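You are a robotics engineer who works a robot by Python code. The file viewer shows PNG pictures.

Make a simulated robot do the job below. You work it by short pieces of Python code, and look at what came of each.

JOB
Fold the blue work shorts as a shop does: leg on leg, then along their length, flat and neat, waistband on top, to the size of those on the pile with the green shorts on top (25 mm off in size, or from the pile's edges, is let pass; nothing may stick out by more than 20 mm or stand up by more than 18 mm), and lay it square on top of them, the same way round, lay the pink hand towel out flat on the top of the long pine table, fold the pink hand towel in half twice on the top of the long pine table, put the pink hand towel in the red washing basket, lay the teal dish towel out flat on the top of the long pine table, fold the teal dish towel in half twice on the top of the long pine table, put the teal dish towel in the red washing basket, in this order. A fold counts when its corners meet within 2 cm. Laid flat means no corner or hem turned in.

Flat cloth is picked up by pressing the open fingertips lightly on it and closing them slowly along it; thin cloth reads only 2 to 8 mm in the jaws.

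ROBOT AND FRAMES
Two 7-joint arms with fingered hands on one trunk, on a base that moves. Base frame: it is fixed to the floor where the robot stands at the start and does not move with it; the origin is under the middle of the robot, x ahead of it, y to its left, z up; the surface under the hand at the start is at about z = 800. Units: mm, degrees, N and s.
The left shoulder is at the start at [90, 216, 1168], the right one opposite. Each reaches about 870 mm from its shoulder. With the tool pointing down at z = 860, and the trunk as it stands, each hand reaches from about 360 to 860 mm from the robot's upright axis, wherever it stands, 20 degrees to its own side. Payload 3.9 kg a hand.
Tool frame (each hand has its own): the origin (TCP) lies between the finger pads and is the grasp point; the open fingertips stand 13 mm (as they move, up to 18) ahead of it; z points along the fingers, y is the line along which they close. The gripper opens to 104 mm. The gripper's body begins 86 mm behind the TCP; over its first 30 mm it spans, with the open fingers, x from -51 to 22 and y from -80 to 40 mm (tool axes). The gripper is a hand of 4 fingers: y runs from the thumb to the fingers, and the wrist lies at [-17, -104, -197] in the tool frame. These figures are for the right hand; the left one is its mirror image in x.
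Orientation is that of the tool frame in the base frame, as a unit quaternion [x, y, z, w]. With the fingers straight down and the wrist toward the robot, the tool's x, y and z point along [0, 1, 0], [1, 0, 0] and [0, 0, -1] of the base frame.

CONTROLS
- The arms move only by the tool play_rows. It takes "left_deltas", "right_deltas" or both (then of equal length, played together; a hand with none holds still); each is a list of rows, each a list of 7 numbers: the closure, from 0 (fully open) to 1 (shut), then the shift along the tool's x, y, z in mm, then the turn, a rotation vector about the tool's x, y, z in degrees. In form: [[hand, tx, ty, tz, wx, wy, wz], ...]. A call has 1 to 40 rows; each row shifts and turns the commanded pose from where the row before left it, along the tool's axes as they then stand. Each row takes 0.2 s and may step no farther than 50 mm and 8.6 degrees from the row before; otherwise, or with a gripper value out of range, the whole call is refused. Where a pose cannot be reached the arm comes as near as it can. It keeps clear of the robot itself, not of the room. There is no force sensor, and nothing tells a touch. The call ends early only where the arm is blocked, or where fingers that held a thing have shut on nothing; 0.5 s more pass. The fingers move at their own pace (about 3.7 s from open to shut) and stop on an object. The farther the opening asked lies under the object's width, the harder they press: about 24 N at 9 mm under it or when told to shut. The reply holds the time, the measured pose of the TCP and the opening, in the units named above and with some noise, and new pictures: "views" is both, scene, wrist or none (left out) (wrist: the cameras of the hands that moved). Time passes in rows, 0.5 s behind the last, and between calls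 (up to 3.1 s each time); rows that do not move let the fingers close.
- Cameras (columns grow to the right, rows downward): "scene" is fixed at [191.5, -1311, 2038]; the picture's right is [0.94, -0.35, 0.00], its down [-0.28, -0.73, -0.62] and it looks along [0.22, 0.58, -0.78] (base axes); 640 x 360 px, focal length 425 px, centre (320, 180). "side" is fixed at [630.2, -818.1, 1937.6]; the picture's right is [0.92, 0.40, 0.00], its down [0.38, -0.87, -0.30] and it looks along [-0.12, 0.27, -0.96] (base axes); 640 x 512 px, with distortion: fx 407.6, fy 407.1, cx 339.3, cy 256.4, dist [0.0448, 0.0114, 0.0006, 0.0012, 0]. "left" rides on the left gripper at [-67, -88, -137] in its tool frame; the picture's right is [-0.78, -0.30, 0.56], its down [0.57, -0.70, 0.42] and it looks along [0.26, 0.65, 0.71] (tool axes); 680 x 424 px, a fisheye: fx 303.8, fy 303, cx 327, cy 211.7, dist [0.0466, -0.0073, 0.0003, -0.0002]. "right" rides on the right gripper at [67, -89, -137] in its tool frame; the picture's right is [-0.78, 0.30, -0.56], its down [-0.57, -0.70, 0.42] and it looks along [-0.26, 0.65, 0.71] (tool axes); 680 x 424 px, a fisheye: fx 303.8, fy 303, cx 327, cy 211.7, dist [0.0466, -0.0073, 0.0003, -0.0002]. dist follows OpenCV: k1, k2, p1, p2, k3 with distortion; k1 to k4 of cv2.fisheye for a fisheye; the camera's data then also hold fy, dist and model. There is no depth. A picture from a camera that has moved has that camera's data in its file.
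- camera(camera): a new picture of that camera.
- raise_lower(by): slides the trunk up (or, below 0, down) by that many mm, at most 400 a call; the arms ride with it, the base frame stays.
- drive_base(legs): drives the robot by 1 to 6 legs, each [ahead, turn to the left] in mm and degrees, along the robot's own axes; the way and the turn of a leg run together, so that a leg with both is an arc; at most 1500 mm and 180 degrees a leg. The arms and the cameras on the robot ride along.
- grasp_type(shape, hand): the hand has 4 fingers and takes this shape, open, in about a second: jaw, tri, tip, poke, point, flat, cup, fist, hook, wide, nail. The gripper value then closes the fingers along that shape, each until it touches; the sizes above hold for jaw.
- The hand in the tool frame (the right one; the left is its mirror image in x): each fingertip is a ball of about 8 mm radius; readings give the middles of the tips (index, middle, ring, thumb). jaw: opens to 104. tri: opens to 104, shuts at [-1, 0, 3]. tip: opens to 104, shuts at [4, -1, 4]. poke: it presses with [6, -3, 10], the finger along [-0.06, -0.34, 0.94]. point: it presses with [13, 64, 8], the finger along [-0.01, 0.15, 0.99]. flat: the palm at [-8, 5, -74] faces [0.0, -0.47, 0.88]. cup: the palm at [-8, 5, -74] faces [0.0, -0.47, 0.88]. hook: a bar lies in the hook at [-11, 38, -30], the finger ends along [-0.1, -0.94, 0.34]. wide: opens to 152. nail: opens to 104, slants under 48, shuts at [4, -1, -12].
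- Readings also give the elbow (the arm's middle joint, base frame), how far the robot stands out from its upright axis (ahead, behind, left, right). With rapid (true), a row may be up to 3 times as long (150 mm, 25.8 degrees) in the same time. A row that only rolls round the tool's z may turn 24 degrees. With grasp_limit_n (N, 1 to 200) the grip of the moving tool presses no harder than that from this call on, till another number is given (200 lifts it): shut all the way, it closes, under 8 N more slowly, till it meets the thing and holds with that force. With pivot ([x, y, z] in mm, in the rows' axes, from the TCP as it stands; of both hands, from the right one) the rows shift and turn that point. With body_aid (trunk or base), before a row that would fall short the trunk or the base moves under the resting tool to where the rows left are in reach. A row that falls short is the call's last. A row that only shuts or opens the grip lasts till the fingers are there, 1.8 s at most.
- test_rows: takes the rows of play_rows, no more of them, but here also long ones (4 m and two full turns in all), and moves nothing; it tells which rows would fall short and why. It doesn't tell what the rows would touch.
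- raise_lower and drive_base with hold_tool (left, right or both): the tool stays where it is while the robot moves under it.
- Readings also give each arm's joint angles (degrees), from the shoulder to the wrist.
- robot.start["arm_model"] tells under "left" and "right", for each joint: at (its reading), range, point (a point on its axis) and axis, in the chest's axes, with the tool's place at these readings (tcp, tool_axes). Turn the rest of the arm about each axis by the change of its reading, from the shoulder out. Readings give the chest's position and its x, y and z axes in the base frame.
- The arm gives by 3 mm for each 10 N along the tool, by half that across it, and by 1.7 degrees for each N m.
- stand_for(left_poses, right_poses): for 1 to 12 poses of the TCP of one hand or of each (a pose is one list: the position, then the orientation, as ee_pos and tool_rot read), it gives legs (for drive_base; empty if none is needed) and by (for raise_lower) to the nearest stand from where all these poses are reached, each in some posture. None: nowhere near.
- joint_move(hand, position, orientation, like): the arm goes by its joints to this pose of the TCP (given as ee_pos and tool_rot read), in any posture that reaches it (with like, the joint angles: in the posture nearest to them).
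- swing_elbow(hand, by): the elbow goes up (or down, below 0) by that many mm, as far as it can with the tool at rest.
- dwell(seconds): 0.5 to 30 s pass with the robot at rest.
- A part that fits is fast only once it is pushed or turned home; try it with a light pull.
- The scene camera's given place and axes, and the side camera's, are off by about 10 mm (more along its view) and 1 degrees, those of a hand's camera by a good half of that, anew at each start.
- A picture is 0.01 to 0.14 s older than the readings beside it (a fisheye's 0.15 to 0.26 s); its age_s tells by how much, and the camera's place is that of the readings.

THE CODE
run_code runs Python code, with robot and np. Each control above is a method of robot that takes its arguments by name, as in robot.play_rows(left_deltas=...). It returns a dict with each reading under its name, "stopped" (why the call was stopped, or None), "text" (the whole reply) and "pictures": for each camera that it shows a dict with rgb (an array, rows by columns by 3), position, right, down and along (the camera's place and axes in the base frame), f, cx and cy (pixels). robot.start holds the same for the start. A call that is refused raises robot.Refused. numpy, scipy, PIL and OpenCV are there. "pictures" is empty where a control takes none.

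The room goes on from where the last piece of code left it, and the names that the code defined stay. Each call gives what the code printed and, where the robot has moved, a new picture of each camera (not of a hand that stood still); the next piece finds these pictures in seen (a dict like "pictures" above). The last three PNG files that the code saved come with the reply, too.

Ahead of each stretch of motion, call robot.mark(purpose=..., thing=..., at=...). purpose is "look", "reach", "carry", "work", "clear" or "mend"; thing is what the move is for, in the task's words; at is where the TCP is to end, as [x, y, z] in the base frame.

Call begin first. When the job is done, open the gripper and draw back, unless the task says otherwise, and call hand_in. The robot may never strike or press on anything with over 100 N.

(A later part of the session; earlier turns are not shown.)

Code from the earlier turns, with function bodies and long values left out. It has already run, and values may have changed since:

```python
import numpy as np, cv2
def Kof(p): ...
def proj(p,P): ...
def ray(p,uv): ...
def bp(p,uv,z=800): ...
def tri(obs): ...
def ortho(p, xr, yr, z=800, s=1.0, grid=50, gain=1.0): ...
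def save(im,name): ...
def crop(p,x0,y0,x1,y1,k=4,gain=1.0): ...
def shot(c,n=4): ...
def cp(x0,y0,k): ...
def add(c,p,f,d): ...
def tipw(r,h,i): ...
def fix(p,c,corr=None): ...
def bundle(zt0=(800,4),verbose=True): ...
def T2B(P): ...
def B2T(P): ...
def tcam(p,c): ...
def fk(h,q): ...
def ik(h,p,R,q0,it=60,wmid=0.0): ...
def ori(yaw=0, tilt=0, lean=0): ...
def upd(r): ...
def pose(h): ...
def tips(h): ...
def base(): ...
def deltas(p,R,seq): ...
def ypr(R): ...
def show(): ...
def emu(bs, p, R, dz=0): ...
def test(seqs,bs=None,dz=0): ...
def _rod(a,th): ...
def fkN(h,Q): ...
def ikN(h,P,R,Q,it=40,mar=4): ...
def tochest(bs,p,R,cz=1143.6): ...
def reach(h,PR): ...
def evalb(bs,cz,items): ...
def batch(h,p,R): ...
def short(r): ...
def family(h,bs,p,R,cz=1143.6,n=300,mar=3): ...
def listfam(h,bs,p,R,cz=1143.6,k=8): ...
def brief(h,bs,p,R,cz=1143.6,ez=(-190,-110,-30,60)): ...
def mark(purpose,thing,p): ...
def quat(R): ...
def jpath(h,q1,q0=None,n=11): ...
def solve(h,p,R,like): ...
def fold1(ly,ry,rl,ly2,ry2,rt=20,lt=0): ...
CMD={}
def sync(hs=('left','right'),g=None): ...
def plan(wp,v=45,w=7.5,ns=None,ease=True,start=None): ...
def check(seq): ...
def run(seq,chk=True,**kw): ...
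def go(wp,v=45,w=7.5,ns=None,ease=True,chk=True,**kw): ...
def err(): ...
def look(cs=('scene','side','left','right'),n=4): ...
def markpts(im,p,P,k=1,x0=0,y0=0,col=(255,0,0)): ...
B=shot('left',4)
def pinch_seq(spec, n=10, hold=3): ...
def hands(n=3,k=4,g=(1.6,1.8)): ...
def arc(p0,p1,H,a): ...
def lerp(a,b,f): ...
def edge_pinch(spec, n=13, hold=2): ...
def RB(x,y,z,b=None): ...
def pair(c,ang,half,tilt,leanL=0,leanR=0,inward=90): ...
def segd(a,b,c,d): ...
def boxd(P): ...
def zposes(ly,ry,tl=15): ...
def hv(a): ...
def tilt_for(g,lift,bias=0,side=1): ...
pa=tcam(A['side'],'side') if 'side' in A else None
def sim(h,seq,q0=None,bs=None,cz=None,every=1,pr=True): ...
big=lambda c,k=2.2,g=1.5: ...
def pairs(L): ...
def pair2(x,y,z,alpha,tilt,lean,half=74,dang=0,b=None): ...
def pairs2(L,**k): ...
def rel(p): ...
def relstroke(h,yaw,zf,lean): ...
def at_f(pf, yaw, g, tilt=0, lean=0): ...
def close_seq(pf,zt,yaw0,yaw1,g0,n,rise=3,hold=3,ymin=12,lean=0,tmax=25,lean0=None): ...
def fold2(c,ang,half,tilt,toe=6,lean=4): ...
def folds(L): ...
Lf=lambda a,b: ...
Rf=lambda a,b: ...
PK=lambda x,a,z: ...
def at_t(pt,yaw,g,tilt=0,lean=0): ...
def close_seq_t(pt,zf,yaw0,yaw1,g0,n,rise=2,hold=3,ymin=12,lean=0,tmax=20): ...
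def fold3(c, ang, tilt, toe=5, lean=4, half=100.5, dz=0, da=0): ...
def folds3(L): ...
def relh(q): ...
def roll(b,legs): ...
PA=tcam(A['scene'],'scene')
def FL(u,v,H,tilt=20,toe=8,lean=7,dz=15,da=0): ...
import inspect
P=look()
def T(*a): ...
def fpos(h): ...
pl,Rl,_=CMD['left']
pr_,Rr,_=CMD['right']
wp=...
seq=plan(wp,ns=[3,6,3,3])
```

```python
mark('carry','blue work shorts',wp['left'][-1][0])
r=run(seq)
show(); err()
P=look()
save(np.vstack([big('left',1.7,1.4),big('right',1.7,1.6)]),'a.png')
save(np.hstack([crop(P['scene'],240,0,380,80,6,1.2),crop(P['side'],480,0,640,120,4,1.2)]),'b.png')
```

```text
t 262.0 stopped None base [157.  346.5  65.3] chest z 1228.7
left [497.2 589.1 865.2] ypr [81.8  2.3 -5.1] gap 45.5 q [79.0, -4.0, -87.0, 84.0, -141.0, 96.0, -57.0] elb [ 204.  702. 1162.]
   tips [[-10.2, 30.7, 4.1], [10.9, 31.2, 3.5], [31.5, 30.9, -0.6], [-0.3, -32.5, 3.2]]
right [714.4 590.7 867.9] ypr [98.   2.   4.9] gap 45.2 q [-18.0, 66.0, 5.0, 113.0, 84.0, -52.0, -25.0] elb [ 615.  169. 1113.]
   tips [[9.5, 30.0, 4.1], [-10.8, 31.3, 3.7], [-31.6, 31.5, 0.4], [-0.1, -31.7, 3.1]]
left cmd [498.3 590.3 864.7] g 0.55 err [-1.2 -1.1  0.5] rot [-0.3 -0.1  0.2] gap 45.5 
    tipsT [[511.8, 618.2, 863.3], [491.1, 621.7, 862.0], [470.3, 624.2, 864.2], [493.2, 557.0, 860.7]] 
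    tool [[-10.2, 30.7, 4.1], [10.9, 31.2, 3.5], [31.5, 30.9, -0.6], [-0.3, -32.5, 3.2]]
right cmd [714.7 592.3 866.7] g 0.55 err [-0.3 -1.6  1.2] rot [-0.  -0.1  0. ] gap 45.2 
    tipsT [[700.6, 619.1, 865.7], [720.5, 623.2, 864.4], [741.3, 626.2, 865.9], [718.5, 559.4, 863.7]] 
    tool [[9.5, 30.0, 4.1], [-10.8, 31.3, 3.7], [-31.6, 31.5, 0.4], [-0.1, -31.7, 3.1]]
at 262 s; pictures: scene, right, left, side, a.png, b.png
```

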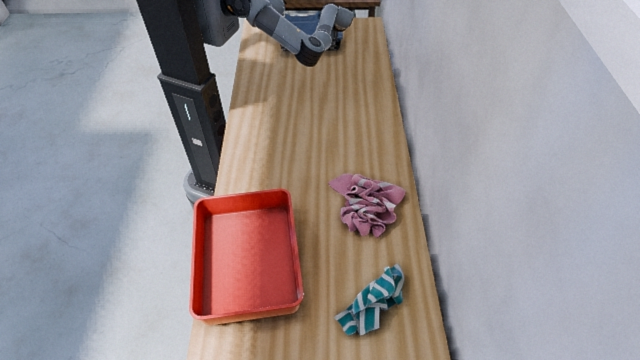

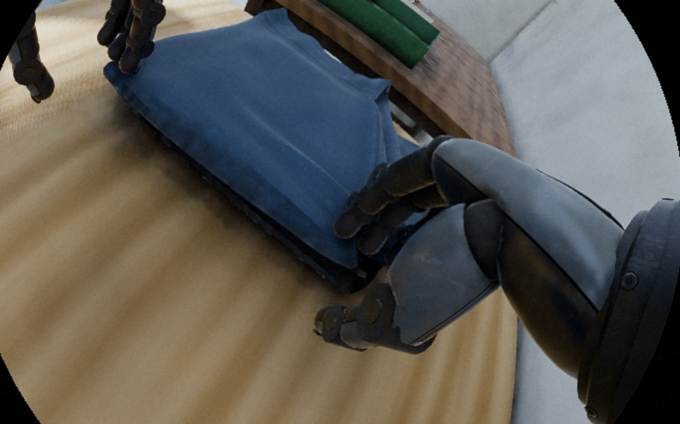

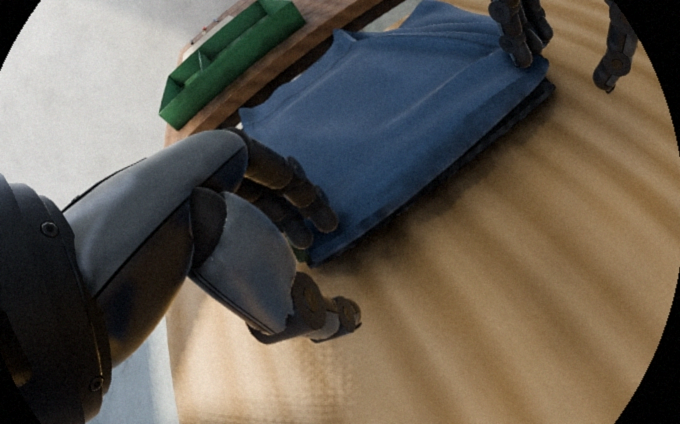

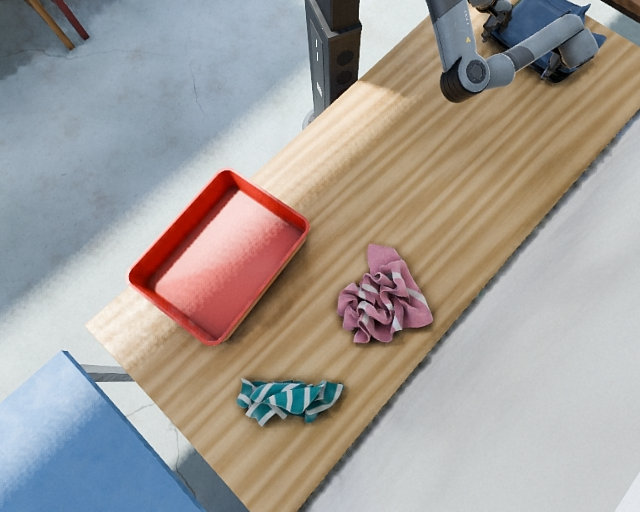

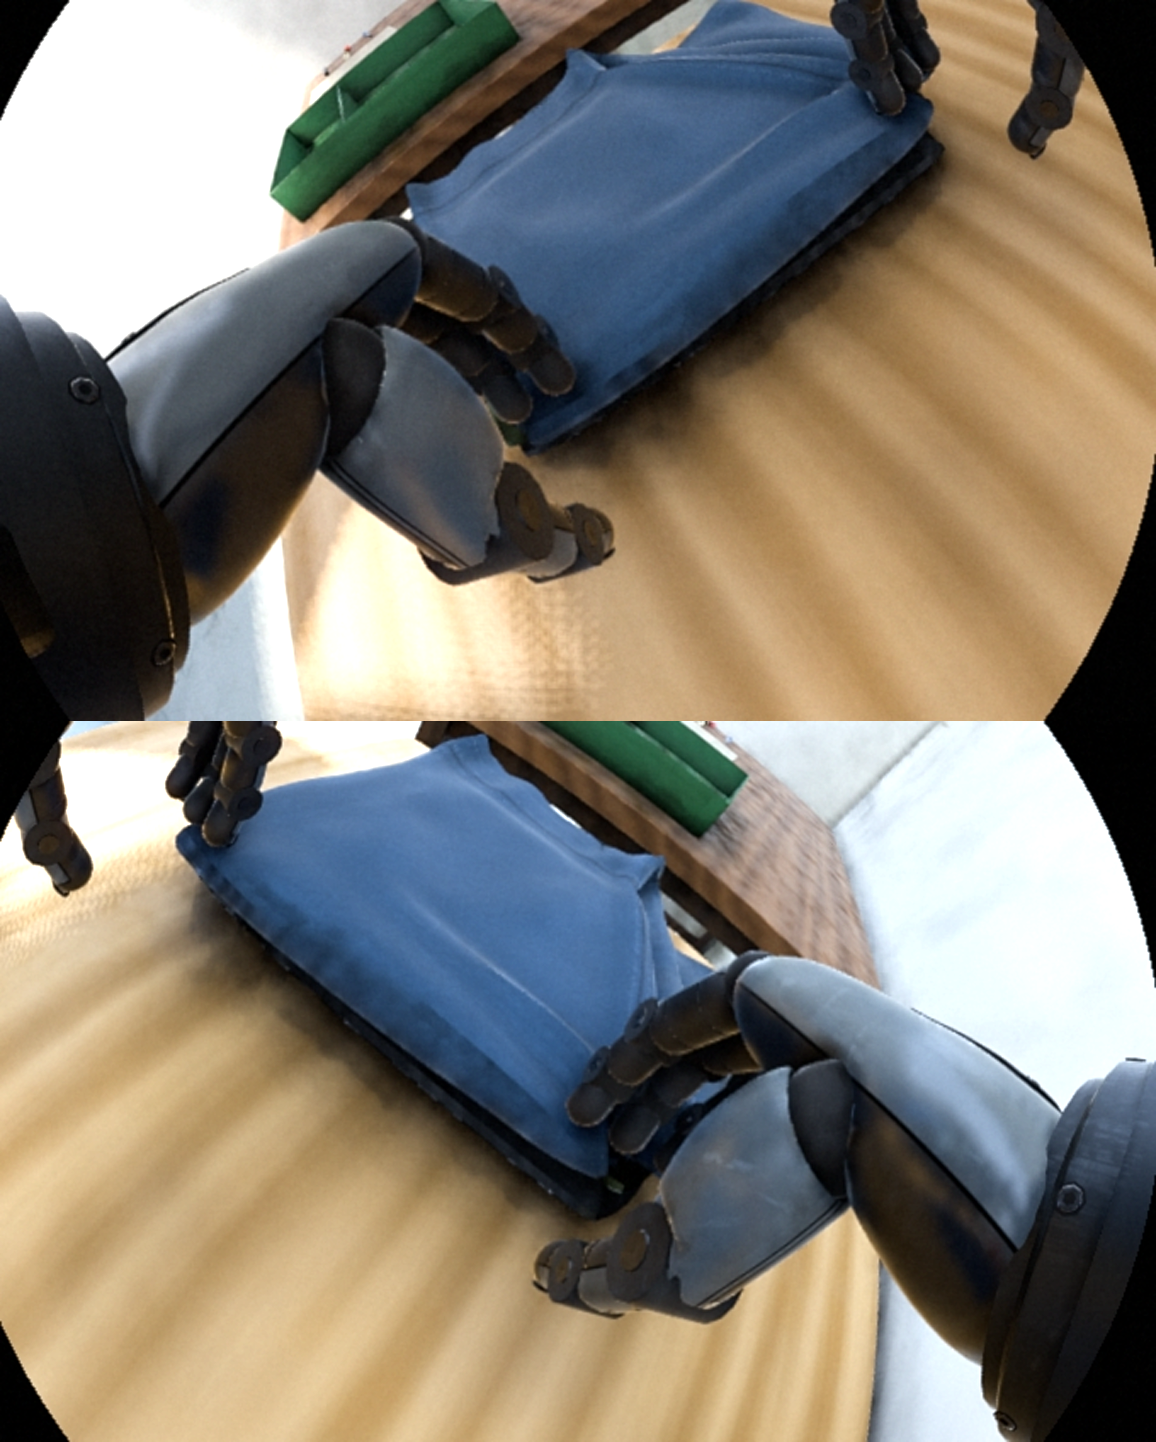

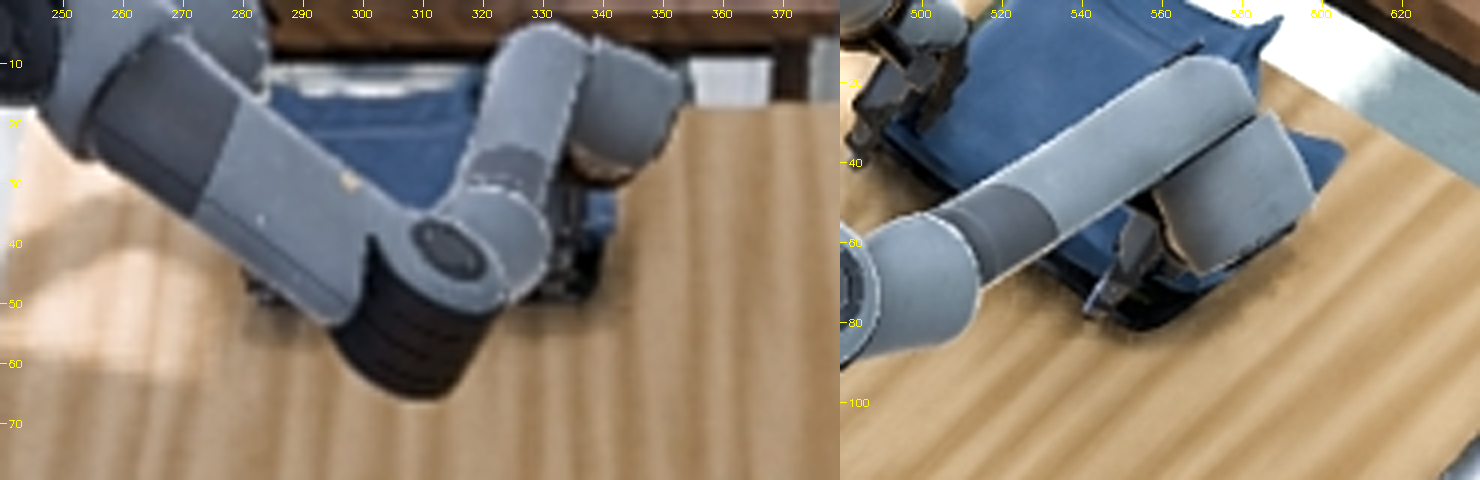

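```python
wp={'left':[(np.array([499,596,900.]),ori(82,2,-5),0.55),(np.array([500,680,985.]),ori(84,0,-5),0.55)],
    'right':[(np.array([716,598,902.]),ori(98,2,5),0.55),(np.array([740,680,990.]),ori(98,0,5),0.55)]}
seq=plan(wp)
sim('left',seq['left'],every=2); sim('right',seq['right'],every=2)
mark('clear','blue work shorts',wp['left'][-1][0])
r=run(seq)
show()
P=look()
save(np.vstack([big('left',1.7,1.4),big('right',1.7,1.6)]),'a.png')
save(np.hstack([crop(P['scene'],240,0,380,80,6,1.2),crop(P['side'],480,0,640,120,4,1.2)]),'b.png')
```

```text
0 [499. 592. 878.] e 0.0 [80, -3, -85, 84, -140, 97, -57] el [ 205.  707. 1167.] wr [ 450.  486. 1069.] box 145.0
2 [500. 614. 935.] e 0.0 [84, 2, -79, 88, -135, 100, -61] el [ 194.  727. 1195.] wr [ 452.  510. 1127.] box 160.0
4 [500. 666. 978.] e 0.0 [86, 10, -74, 89, -132, 99, -68] el [ 170.  751. 1218.] wr [ 455.  565. 1172.] box 201.0
5 [500. 680. 985.] e 0.0 [86, 11, -74, 89, -131, 99, -69] el [ 164.  756. 1221.] wr [ 455.  580. 1179.] box 212.0
0 [715. 594. 880.] e 0.0 [-18, 67, 6, 114, 85, -53, -24] el [ 615.  172. 1118.] wr [ 764.  488. 1071.] box 445.0
2 [721. 615. 938.] e 0.0 [-14, 71, 9, 114, 88, -58, -19] el [ 632.  187. 1138.] wr [ 769.  512. 1130.] box 455.0
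4 [736. 666. 983.] e 0.0 [4, 74, 0, 108, 90, -63, -15] el [ 658.  239. 1151.] wr [ 784.  567. 1177.] box 485.0
5 [740. 680. 990.] e 0.0 [9, 74, -3, 105, 90, -64, -15] el [ 662.  253. 1152.] wr [ 788.  581. 1184.] box 493.0
t 263.8 stopped None base [157.  346.5  65.3] chest z 1228.2
left [500.  679.1 985.5] ypr [83.6  0.3 -5.2] gap 45.5 q [90.0, 13.0, -76.0, 89.0, -128.0, 96.0, -68.0] elb [ 164.  754. 1238.]
   tips [[-10.2, 30.7, 4.1], [10.9, 31.2, 3.5], [31.5, 30.9, -0.6], [-0.3, -32.5, 3.2]]
right [739.7 677.2 991.2] ypr [97.9 -0.1  4.8] gap 45.2 q [9.0, 73.0, -3.0, 106.0, 89.0, -65.0, -14.0] elb [ 663.  251. 1149.]
   tips [[9.5, 30.0, 4.1], [-10.8, 31.3, 3.7], [-31.6, 31.5, 0.4], [-0.1, -31.7, 3.1]]
at 264 s; pictures: scene, right, left, side, a.png, b.png
```

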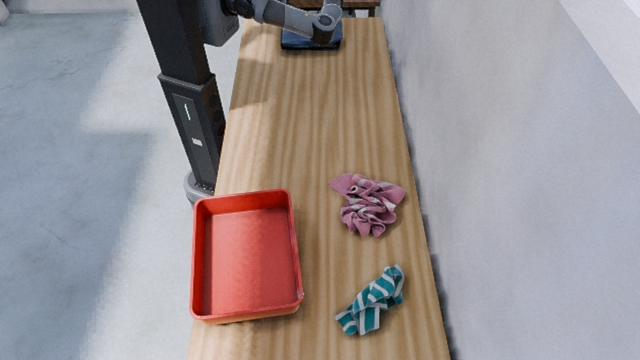

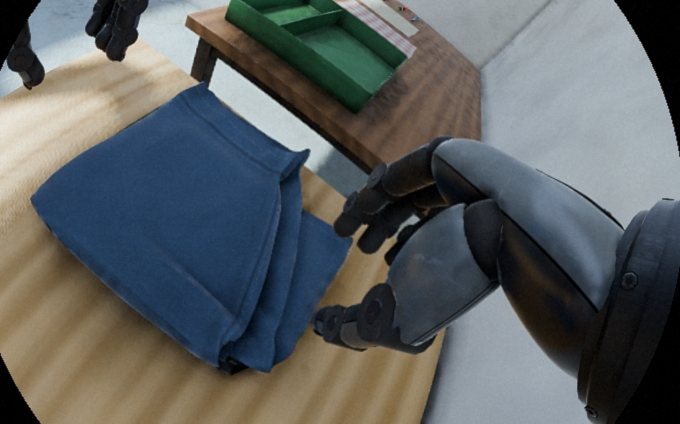

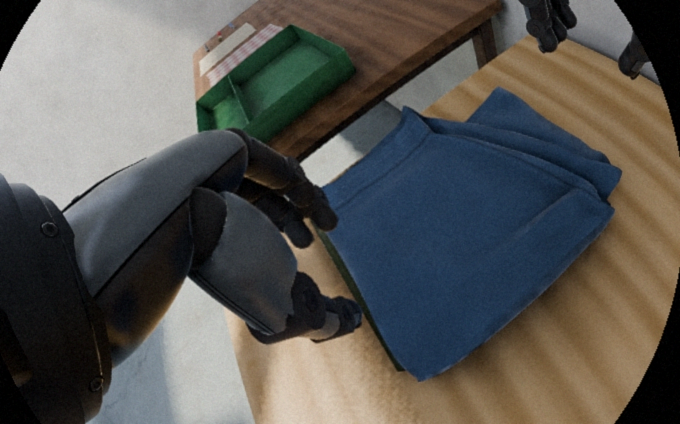

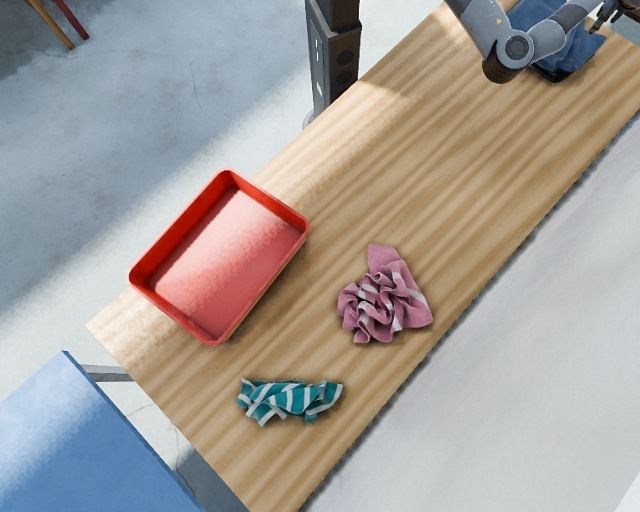

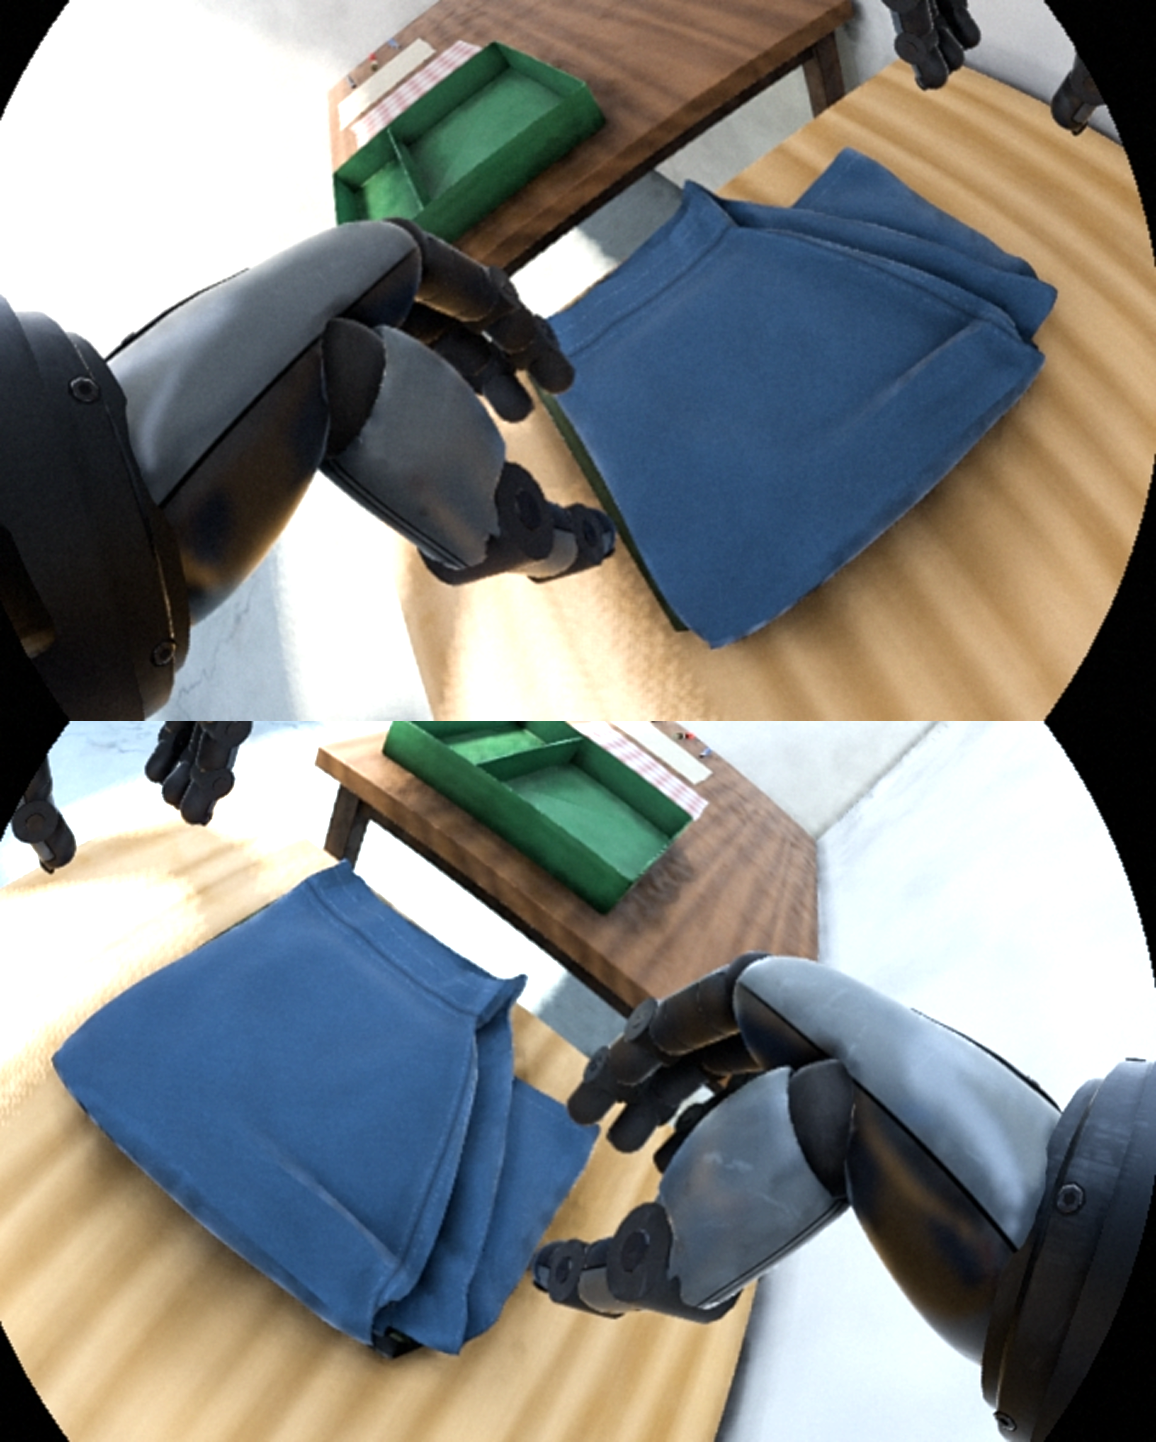

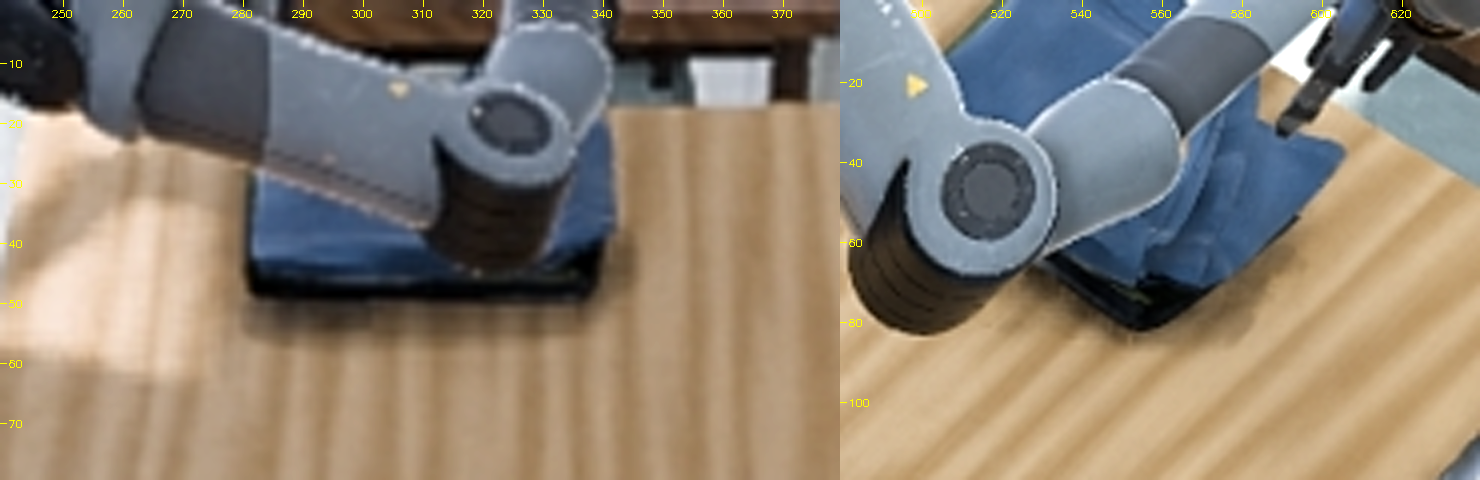

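```python
ims=[ortho(P[c],(430,830),(580,930),z=850,s=1.6,grid=50,gain=g) for c,g in (('left',1.7),('right',1.8))]
save(np.hstack(ims),'a.png')
ims=[ortho(P['side'],(430,830),(580,930),z=850,s=1.6,grid=50,gain=1.3),ortho(PA['side'] if isinstance(PA,dict) and 'side' in PA else pa,(430,830),(580,930),z=839,s=1.6,grid=50,gain=1.6)]
save(np.hstack(ims),'b.png')
save(np.hstack([crop(P['right'],170,130,370,390,4,2.0),crop(P['left'],440,60,640,320,4,1.9)]),'c.png')
```

```text
at 264 s; pictures: a.png, b.png, c.png
```

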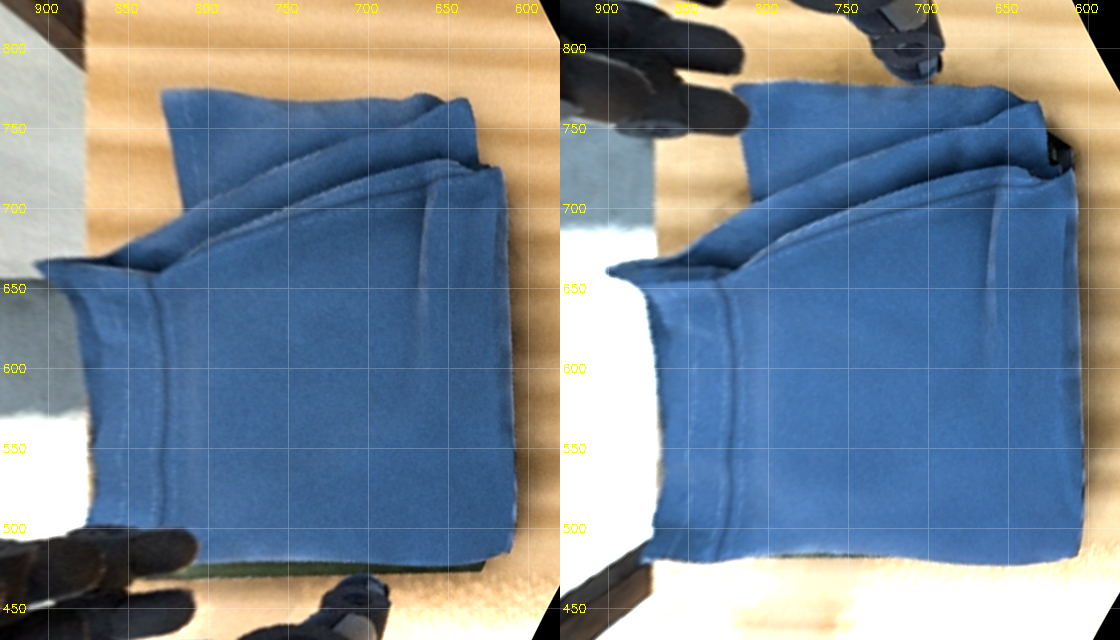

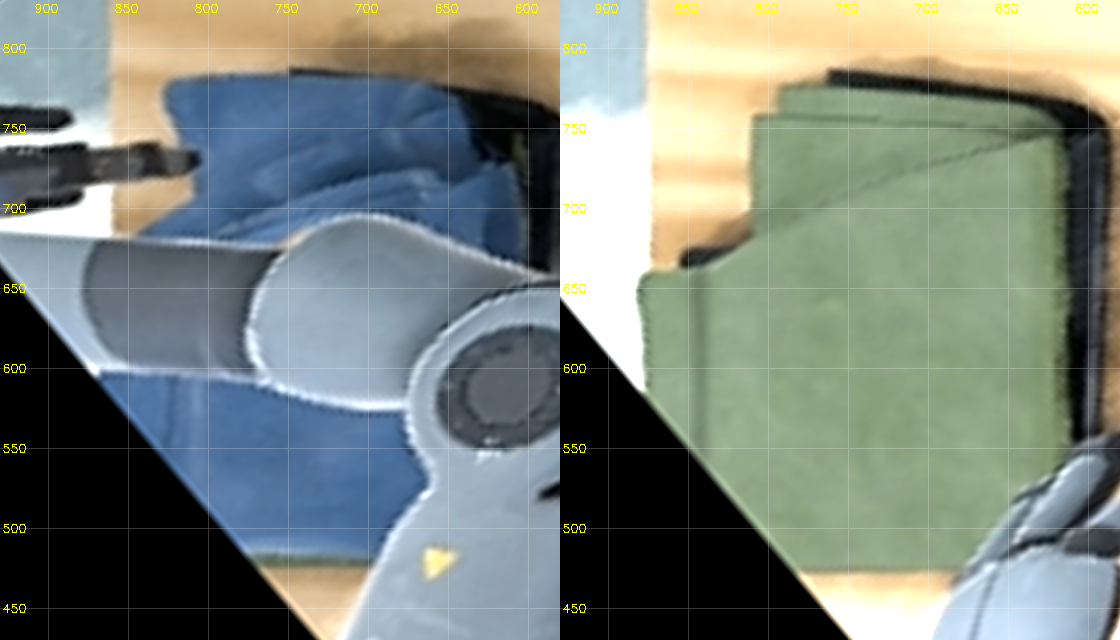

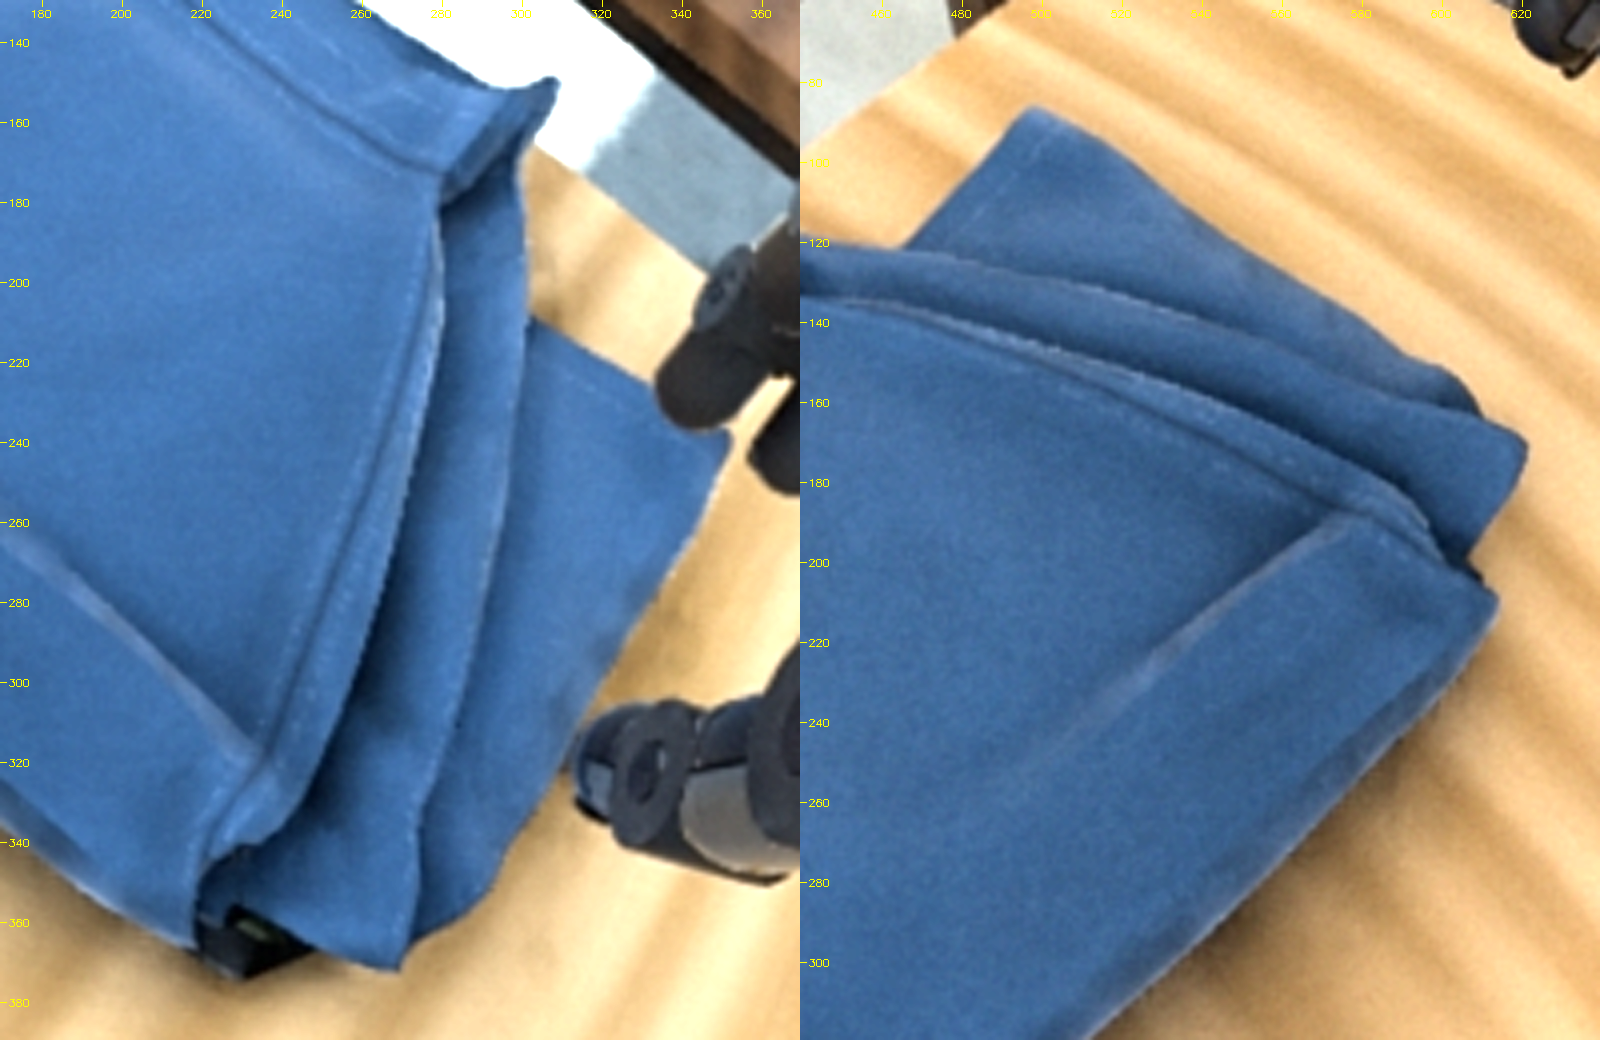

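```python
import os,glob
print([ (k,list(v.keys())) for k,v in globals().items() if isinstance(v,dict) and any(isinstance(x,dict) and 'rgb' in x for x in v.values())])
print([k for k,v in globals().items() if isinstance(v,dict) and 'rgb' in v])
print(sorted([(round(os.path.getmtime(f))%100000,f) for f in glob.glob('*.png')]))
```

```text
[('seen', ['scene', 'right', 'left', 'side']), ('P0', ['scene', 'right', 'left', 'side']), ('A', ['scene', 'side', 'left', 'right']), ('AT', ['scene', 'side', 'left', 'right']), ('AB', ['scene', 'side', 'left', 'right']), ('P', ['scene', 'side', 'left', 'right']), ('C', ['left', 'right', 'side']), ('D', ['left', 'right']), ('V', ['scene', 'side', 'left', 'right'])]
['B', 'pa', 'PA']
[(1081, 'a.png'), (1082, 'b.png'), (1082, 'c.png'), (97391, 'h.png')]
at 264 s; pictures: none, as the robot has not moved
```

```python
def small(p,k=0.62): 
    im=cv2.resize(p['rgb'],(422,263)); return np.clip(im*1.3,0,255).astype(np.uint8)
rows=[]
for nm in ('P0','AT','AB','C','V'):
    d=globals()[nm]; rows.append(np.hstack([small(d[c]) for c in ('left','right','side')]))
save(np.vstack(rows),'a.png')
save(B['rgb'],'b.png')
```

```text
at 264 s; pictures: a.png, b.png
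```

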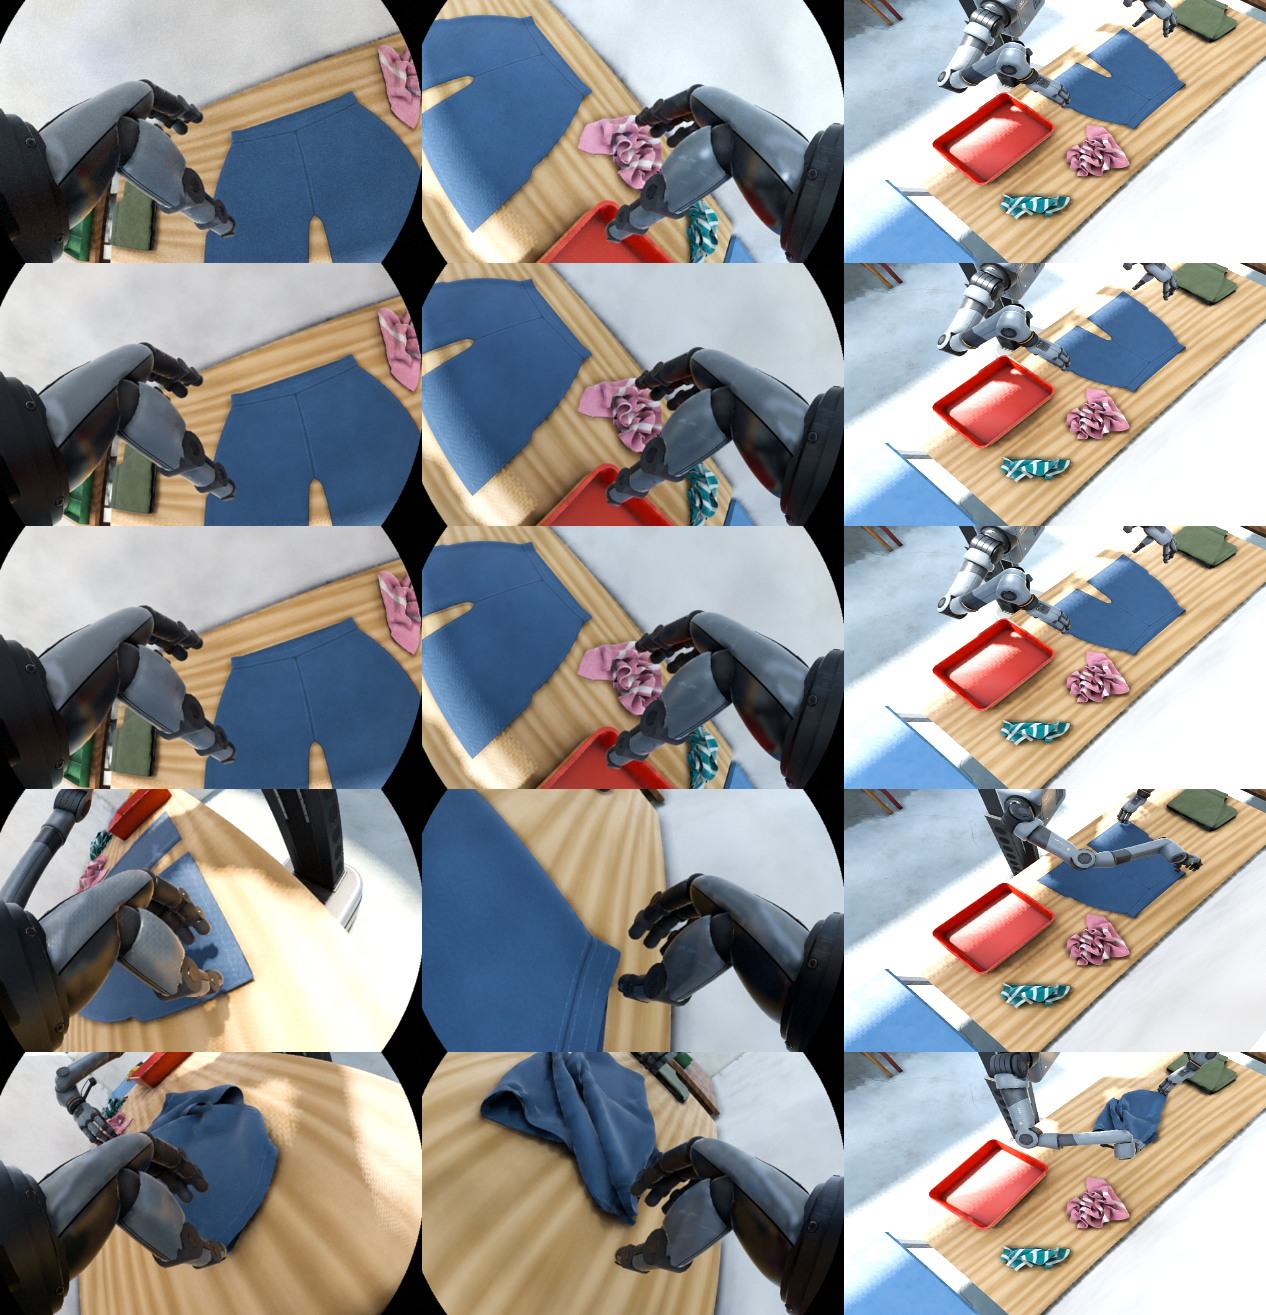

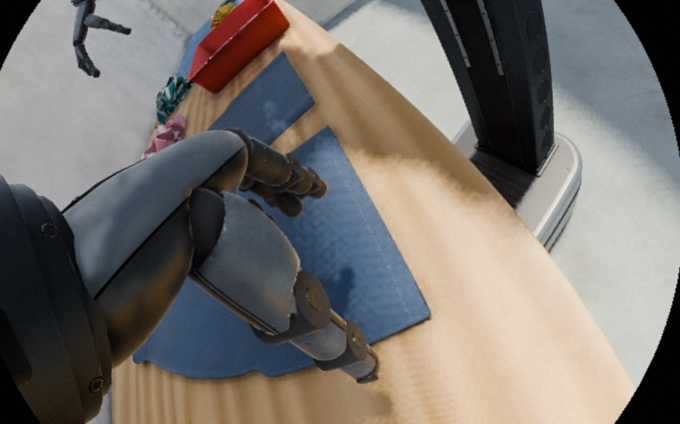

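```python
save(ortho(PA,(350,950),(-250,500),z=803,s=1.5,grid=50,gain=1.2),'a.png')
print(PA['rgb'].shape, pa['rgb'].shape)
```

```text
(360, 640, 3) (512, 640, 3)
at 264 s; pictures: a.png
```

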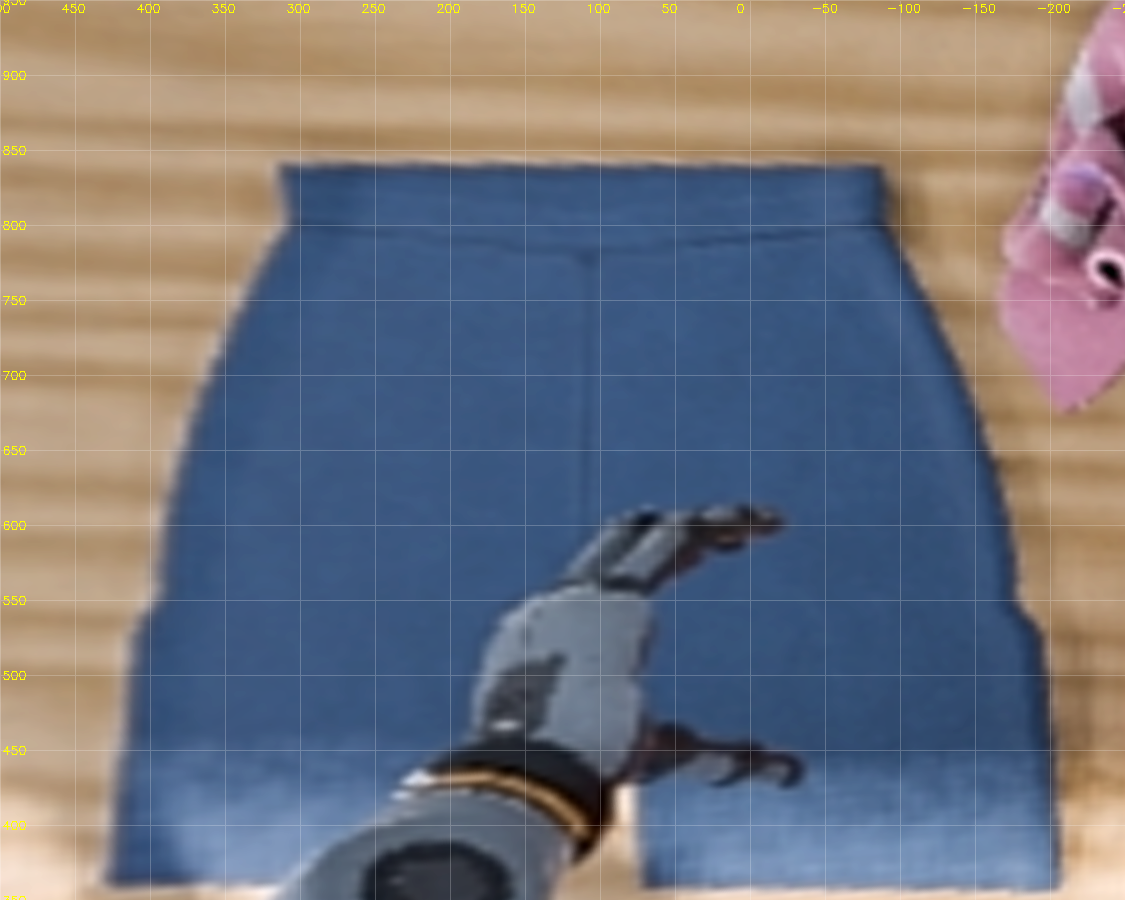

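```python
P=look(('left','right','side'),n=12)
def enh(im,lo=None,hi=None):
    g=im.astype(float).mean(2); m=(im[...,2].astype(int)-im[...,0]>25)
    a,b=np.percentile(g[m],[1,99]); return np.clip((g-a)/(b-a)*255,0,255).astype(np.uint8)
ims=[]
for c in ('left','right','side'):
    o=ortho(P[c],(640,810),(590,920),z=847,s=3,grid=1000,gain=1.0); ims.append(cv2.cvtColor(enh(o),cv2.COLOR_GRAY2RGB))
save(np.vstack(ims),'a.png')
```

```text
at 264 s; pictures: a.png
```

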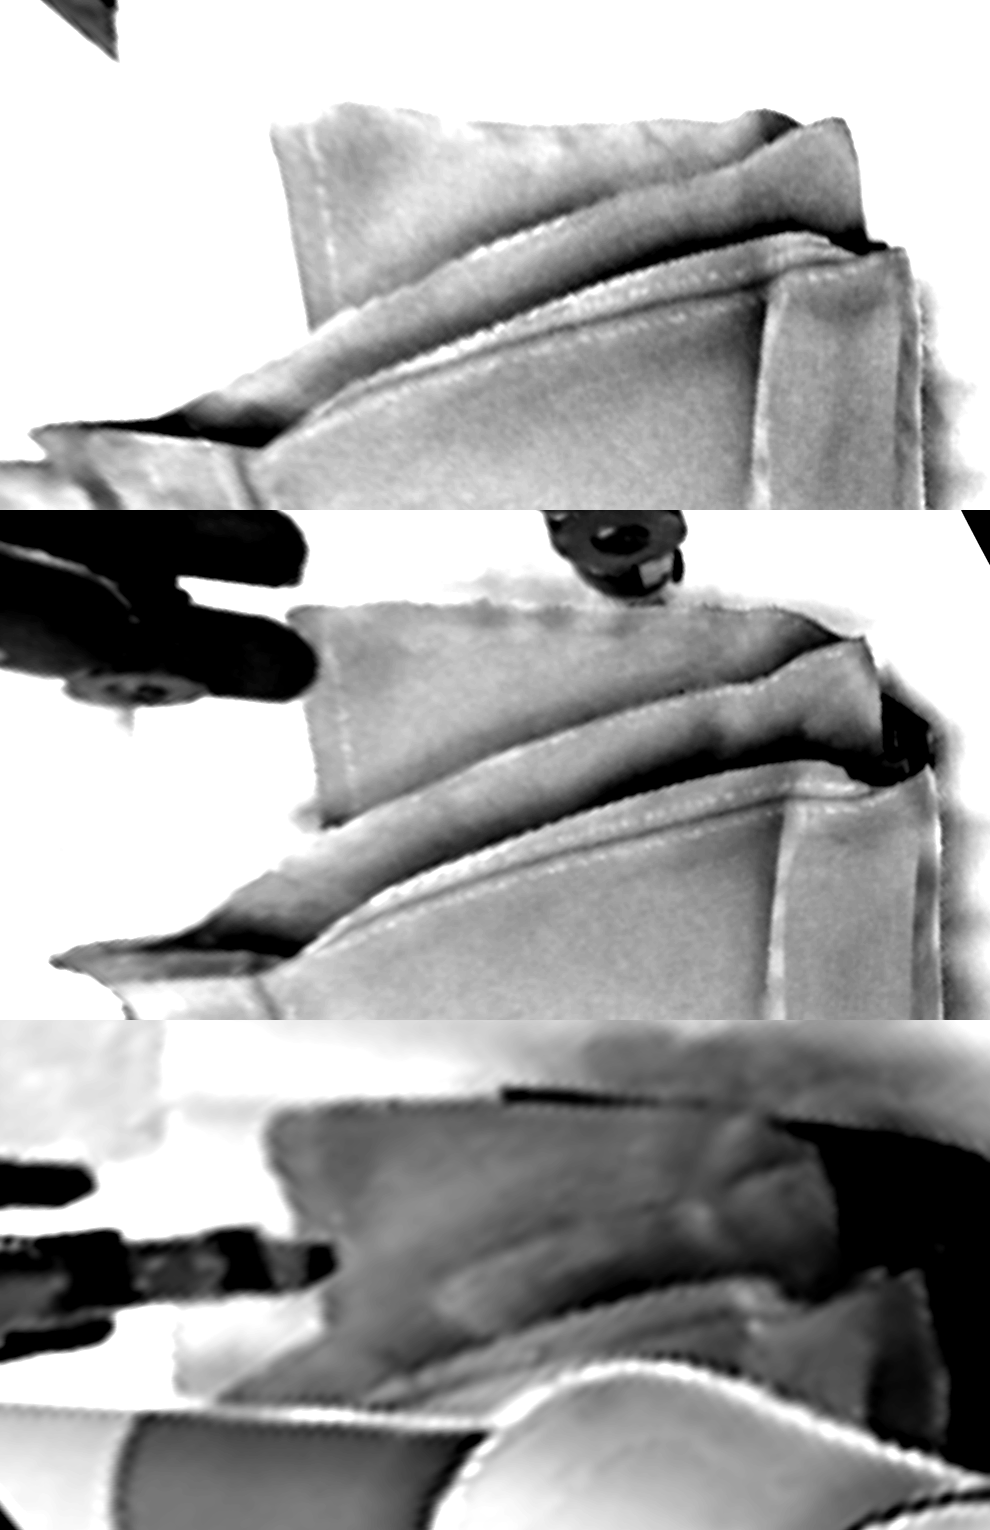

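```python
def campose(h,p,R):
    s=1 if h=='right' else -1
    pos=p+R@[67*s,-89,-137]
    right=R@np.array([-0.78,0.30*s,-0.56*s]); down=R@np.array([-0.57*s,-0.70,0.42]); al=R@np.array([-0.26*s,0.65,0.71])
    d=dict(P[h]); d.update(position=pos,right=right,down=down,along=al); return d
print({k:v for k,v in P['right'].items() if k!='rgb'})
for p,o in [((900,880,850),(108,42,-15)),((885,900,850),(115,42,-15)),((905,900,850),(105,45,-10))]:
    p=np.array(p,float); R=ori(*o); c=campose('right',p,R)
    print(p,o,'cam',c['position'].round(),'wrist',(p+R@[-17,-104,-197]).round(),[np.round(proj(c,np.array(x,float))).tolist() for x in [(782,835,840),(780,750,845),(770,660,850),(660,885,865)]])
    s=plan({'right':[(np.array([830,760,960.]),ori(102,18,-3),0.55),(p,R,0.55)]})
    sim('right',s['right'],every=4)
```

```text
{'position': array([ 690.3,  578.8, 1132. ]), 'right': array([0.8, 0.4, 0.5]), 'down': array([ 0.6, -0.6, -0.5]), 'along': array([ 0.1,  0.7, -0.7]), 'f': 303.8, 'cx': 327.0, 'cy': 211.7, 'fy': 303.0, 'dist': array([ 0., -0.,  0., -0.]), 'model': 'fisheye', 'age_s': 0.24}
[900. 880. 850.] (108, 42, -15) cam [877. 707. 873.] wrist [961. 680. 929.] [[166.0, 103.0], [38.0, -0.0], [-150.0, -178.0], [160.0, 4.0]]
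0 [752. 689. 988.] e 0.0 [10, 71, -3, 102, 89, -64, -18] el [ 661.  261. 1142.] wr [ 799.  583. 1179.] box 504.0
4 [854. 792. 940.] e 0.0 [32, 51, -4, 60, 98, -58, -66] el [ 646.  377. 1098.] wr [ 899.  621. 1076.] box 611.0
8 [900. 880. 850.] e 83.4 [46, 32, 26, 26, 89, -64, -110] el [ 606.  473. 1097.] wr [874. 656. 958.] box 609.0
[885. 900. 850.] (115, 42, -15) cam [883. 725. 873.] wrist [970. 709. 929.] [[165.0, 109.0], [23.0, -14.0], [-139.0, -187.0], [172.0, 18.0]]
0 [753. 689. 988.] e 0.0 [10, 71, -3, 102, 89, -64, -18] el [ 661.  261. 1142.] wr [ 800.  583. 1179.] box 505.0
4 [852. 798. 938.] e 0.0 [35, 50, -5, 55, 99, -60, -70] el [ 645.  391. 1102.] wr [ 905.  628. 1073.] box 619.0
8 [885. 900. 850.] e 102.2 [54, 35, 25, 13, 90, -69, -117] el [ 614.  492. 1135.] wr [868. 670. 966.] box 607.0
[905. 900. 850.] (105, 45, -10) cam [877. 727. 872.] wrist [965. 696. 918.] [[119.0, 99.0], [-46.0, -14.0], [-206.0, -159.0], [115.0, 1.0]]
0 [752. 688. 988.] e 0.0 [10, 71, -3, 103, 89, -64, -18] el [ 661.  260. 1142.] wr [ 799.  583. 1179.] box 504.0
4 [847. 784. 947.] e 0.0 [29, 53, -5, 65, 96, -57, -59] el [ 648.  362. 1098.] wr [ 892.  617. 1088.] box 603.0
8 [902. 890. 860.] e 87.4 [57, 37, 27, 6, 90, -62, -114] el [ 621.  493. 1152.] wr [869. 662. 966.] box 605.0
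9 [905. 900. 850.] e 100.3 [57, 36, 30, 6, 90, -62, -116] el [ 619.  494. 1148.] wr [860. 667. 957.] box 600.0
at 264 s; pictures: none, as the robot has not moved
```

```python
F={'waist tip':((405,106.5),(308.5,149)),'band/side':((434,133),(280,176)),'hem':((498,86),(352,239)),'inner fold':((621,172),(270,372)),
   'outer fold':((614,209),(218,366)),'crease':((574,190),(233,320)),'front centre':((420,381),(31,198))}
for k,(a,b) in F.items(): print(k,T(('left',a),('right',b)))
print('hem+side',T(('left',(498,86)),('right',(352,239)),('side',(606,37))))
print('hem side/right',T(('right',(352,239)),('side',(606,37))))
print('table corner far',bp(P['left'],(530,35),800).round(),'near',bp(P['right'],(165,68),800).round())
save(np.hstack([crop(P['left'],300,70,480,250,4,1.9),crop(P['right'],150,50,330,230,4,2.0)]),'a.png')
save(np.hstack([crop(P['left'],330,260,510,400,4,1.9),crop(P['right'],10,140,190,280,4,2.0)]),'b.png')
```

```text
waist tip (array([661., 893., 859.]), array([1., 1.]))
band/side (array([657., 827., 853.]), array([0.9, 0.9]))
hem (array([779., 832., 842.]), array([3.1, 3.1]))
inner fold (array([768., 635., 847.]), array([2.6, 2.6]))
outer fold (array([724., 614., 852.]), array([3.8, 3.8]))
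crease (array([712., 658., 848.]), array([3.3, 3.3]))
front centre (array([487., 609., 855.]), array([1.5, 1.5]))
hem+side (array([777., 829., 846.]), array([2.5, 4. , 1.6]))
hem side/right (array([776., 820., 853.]), array([2., 2.]))
table corner far [[969. 925. 800.]] near [[379. 902. 800.]]
at 264 s; pictures: a.png, b.png
```

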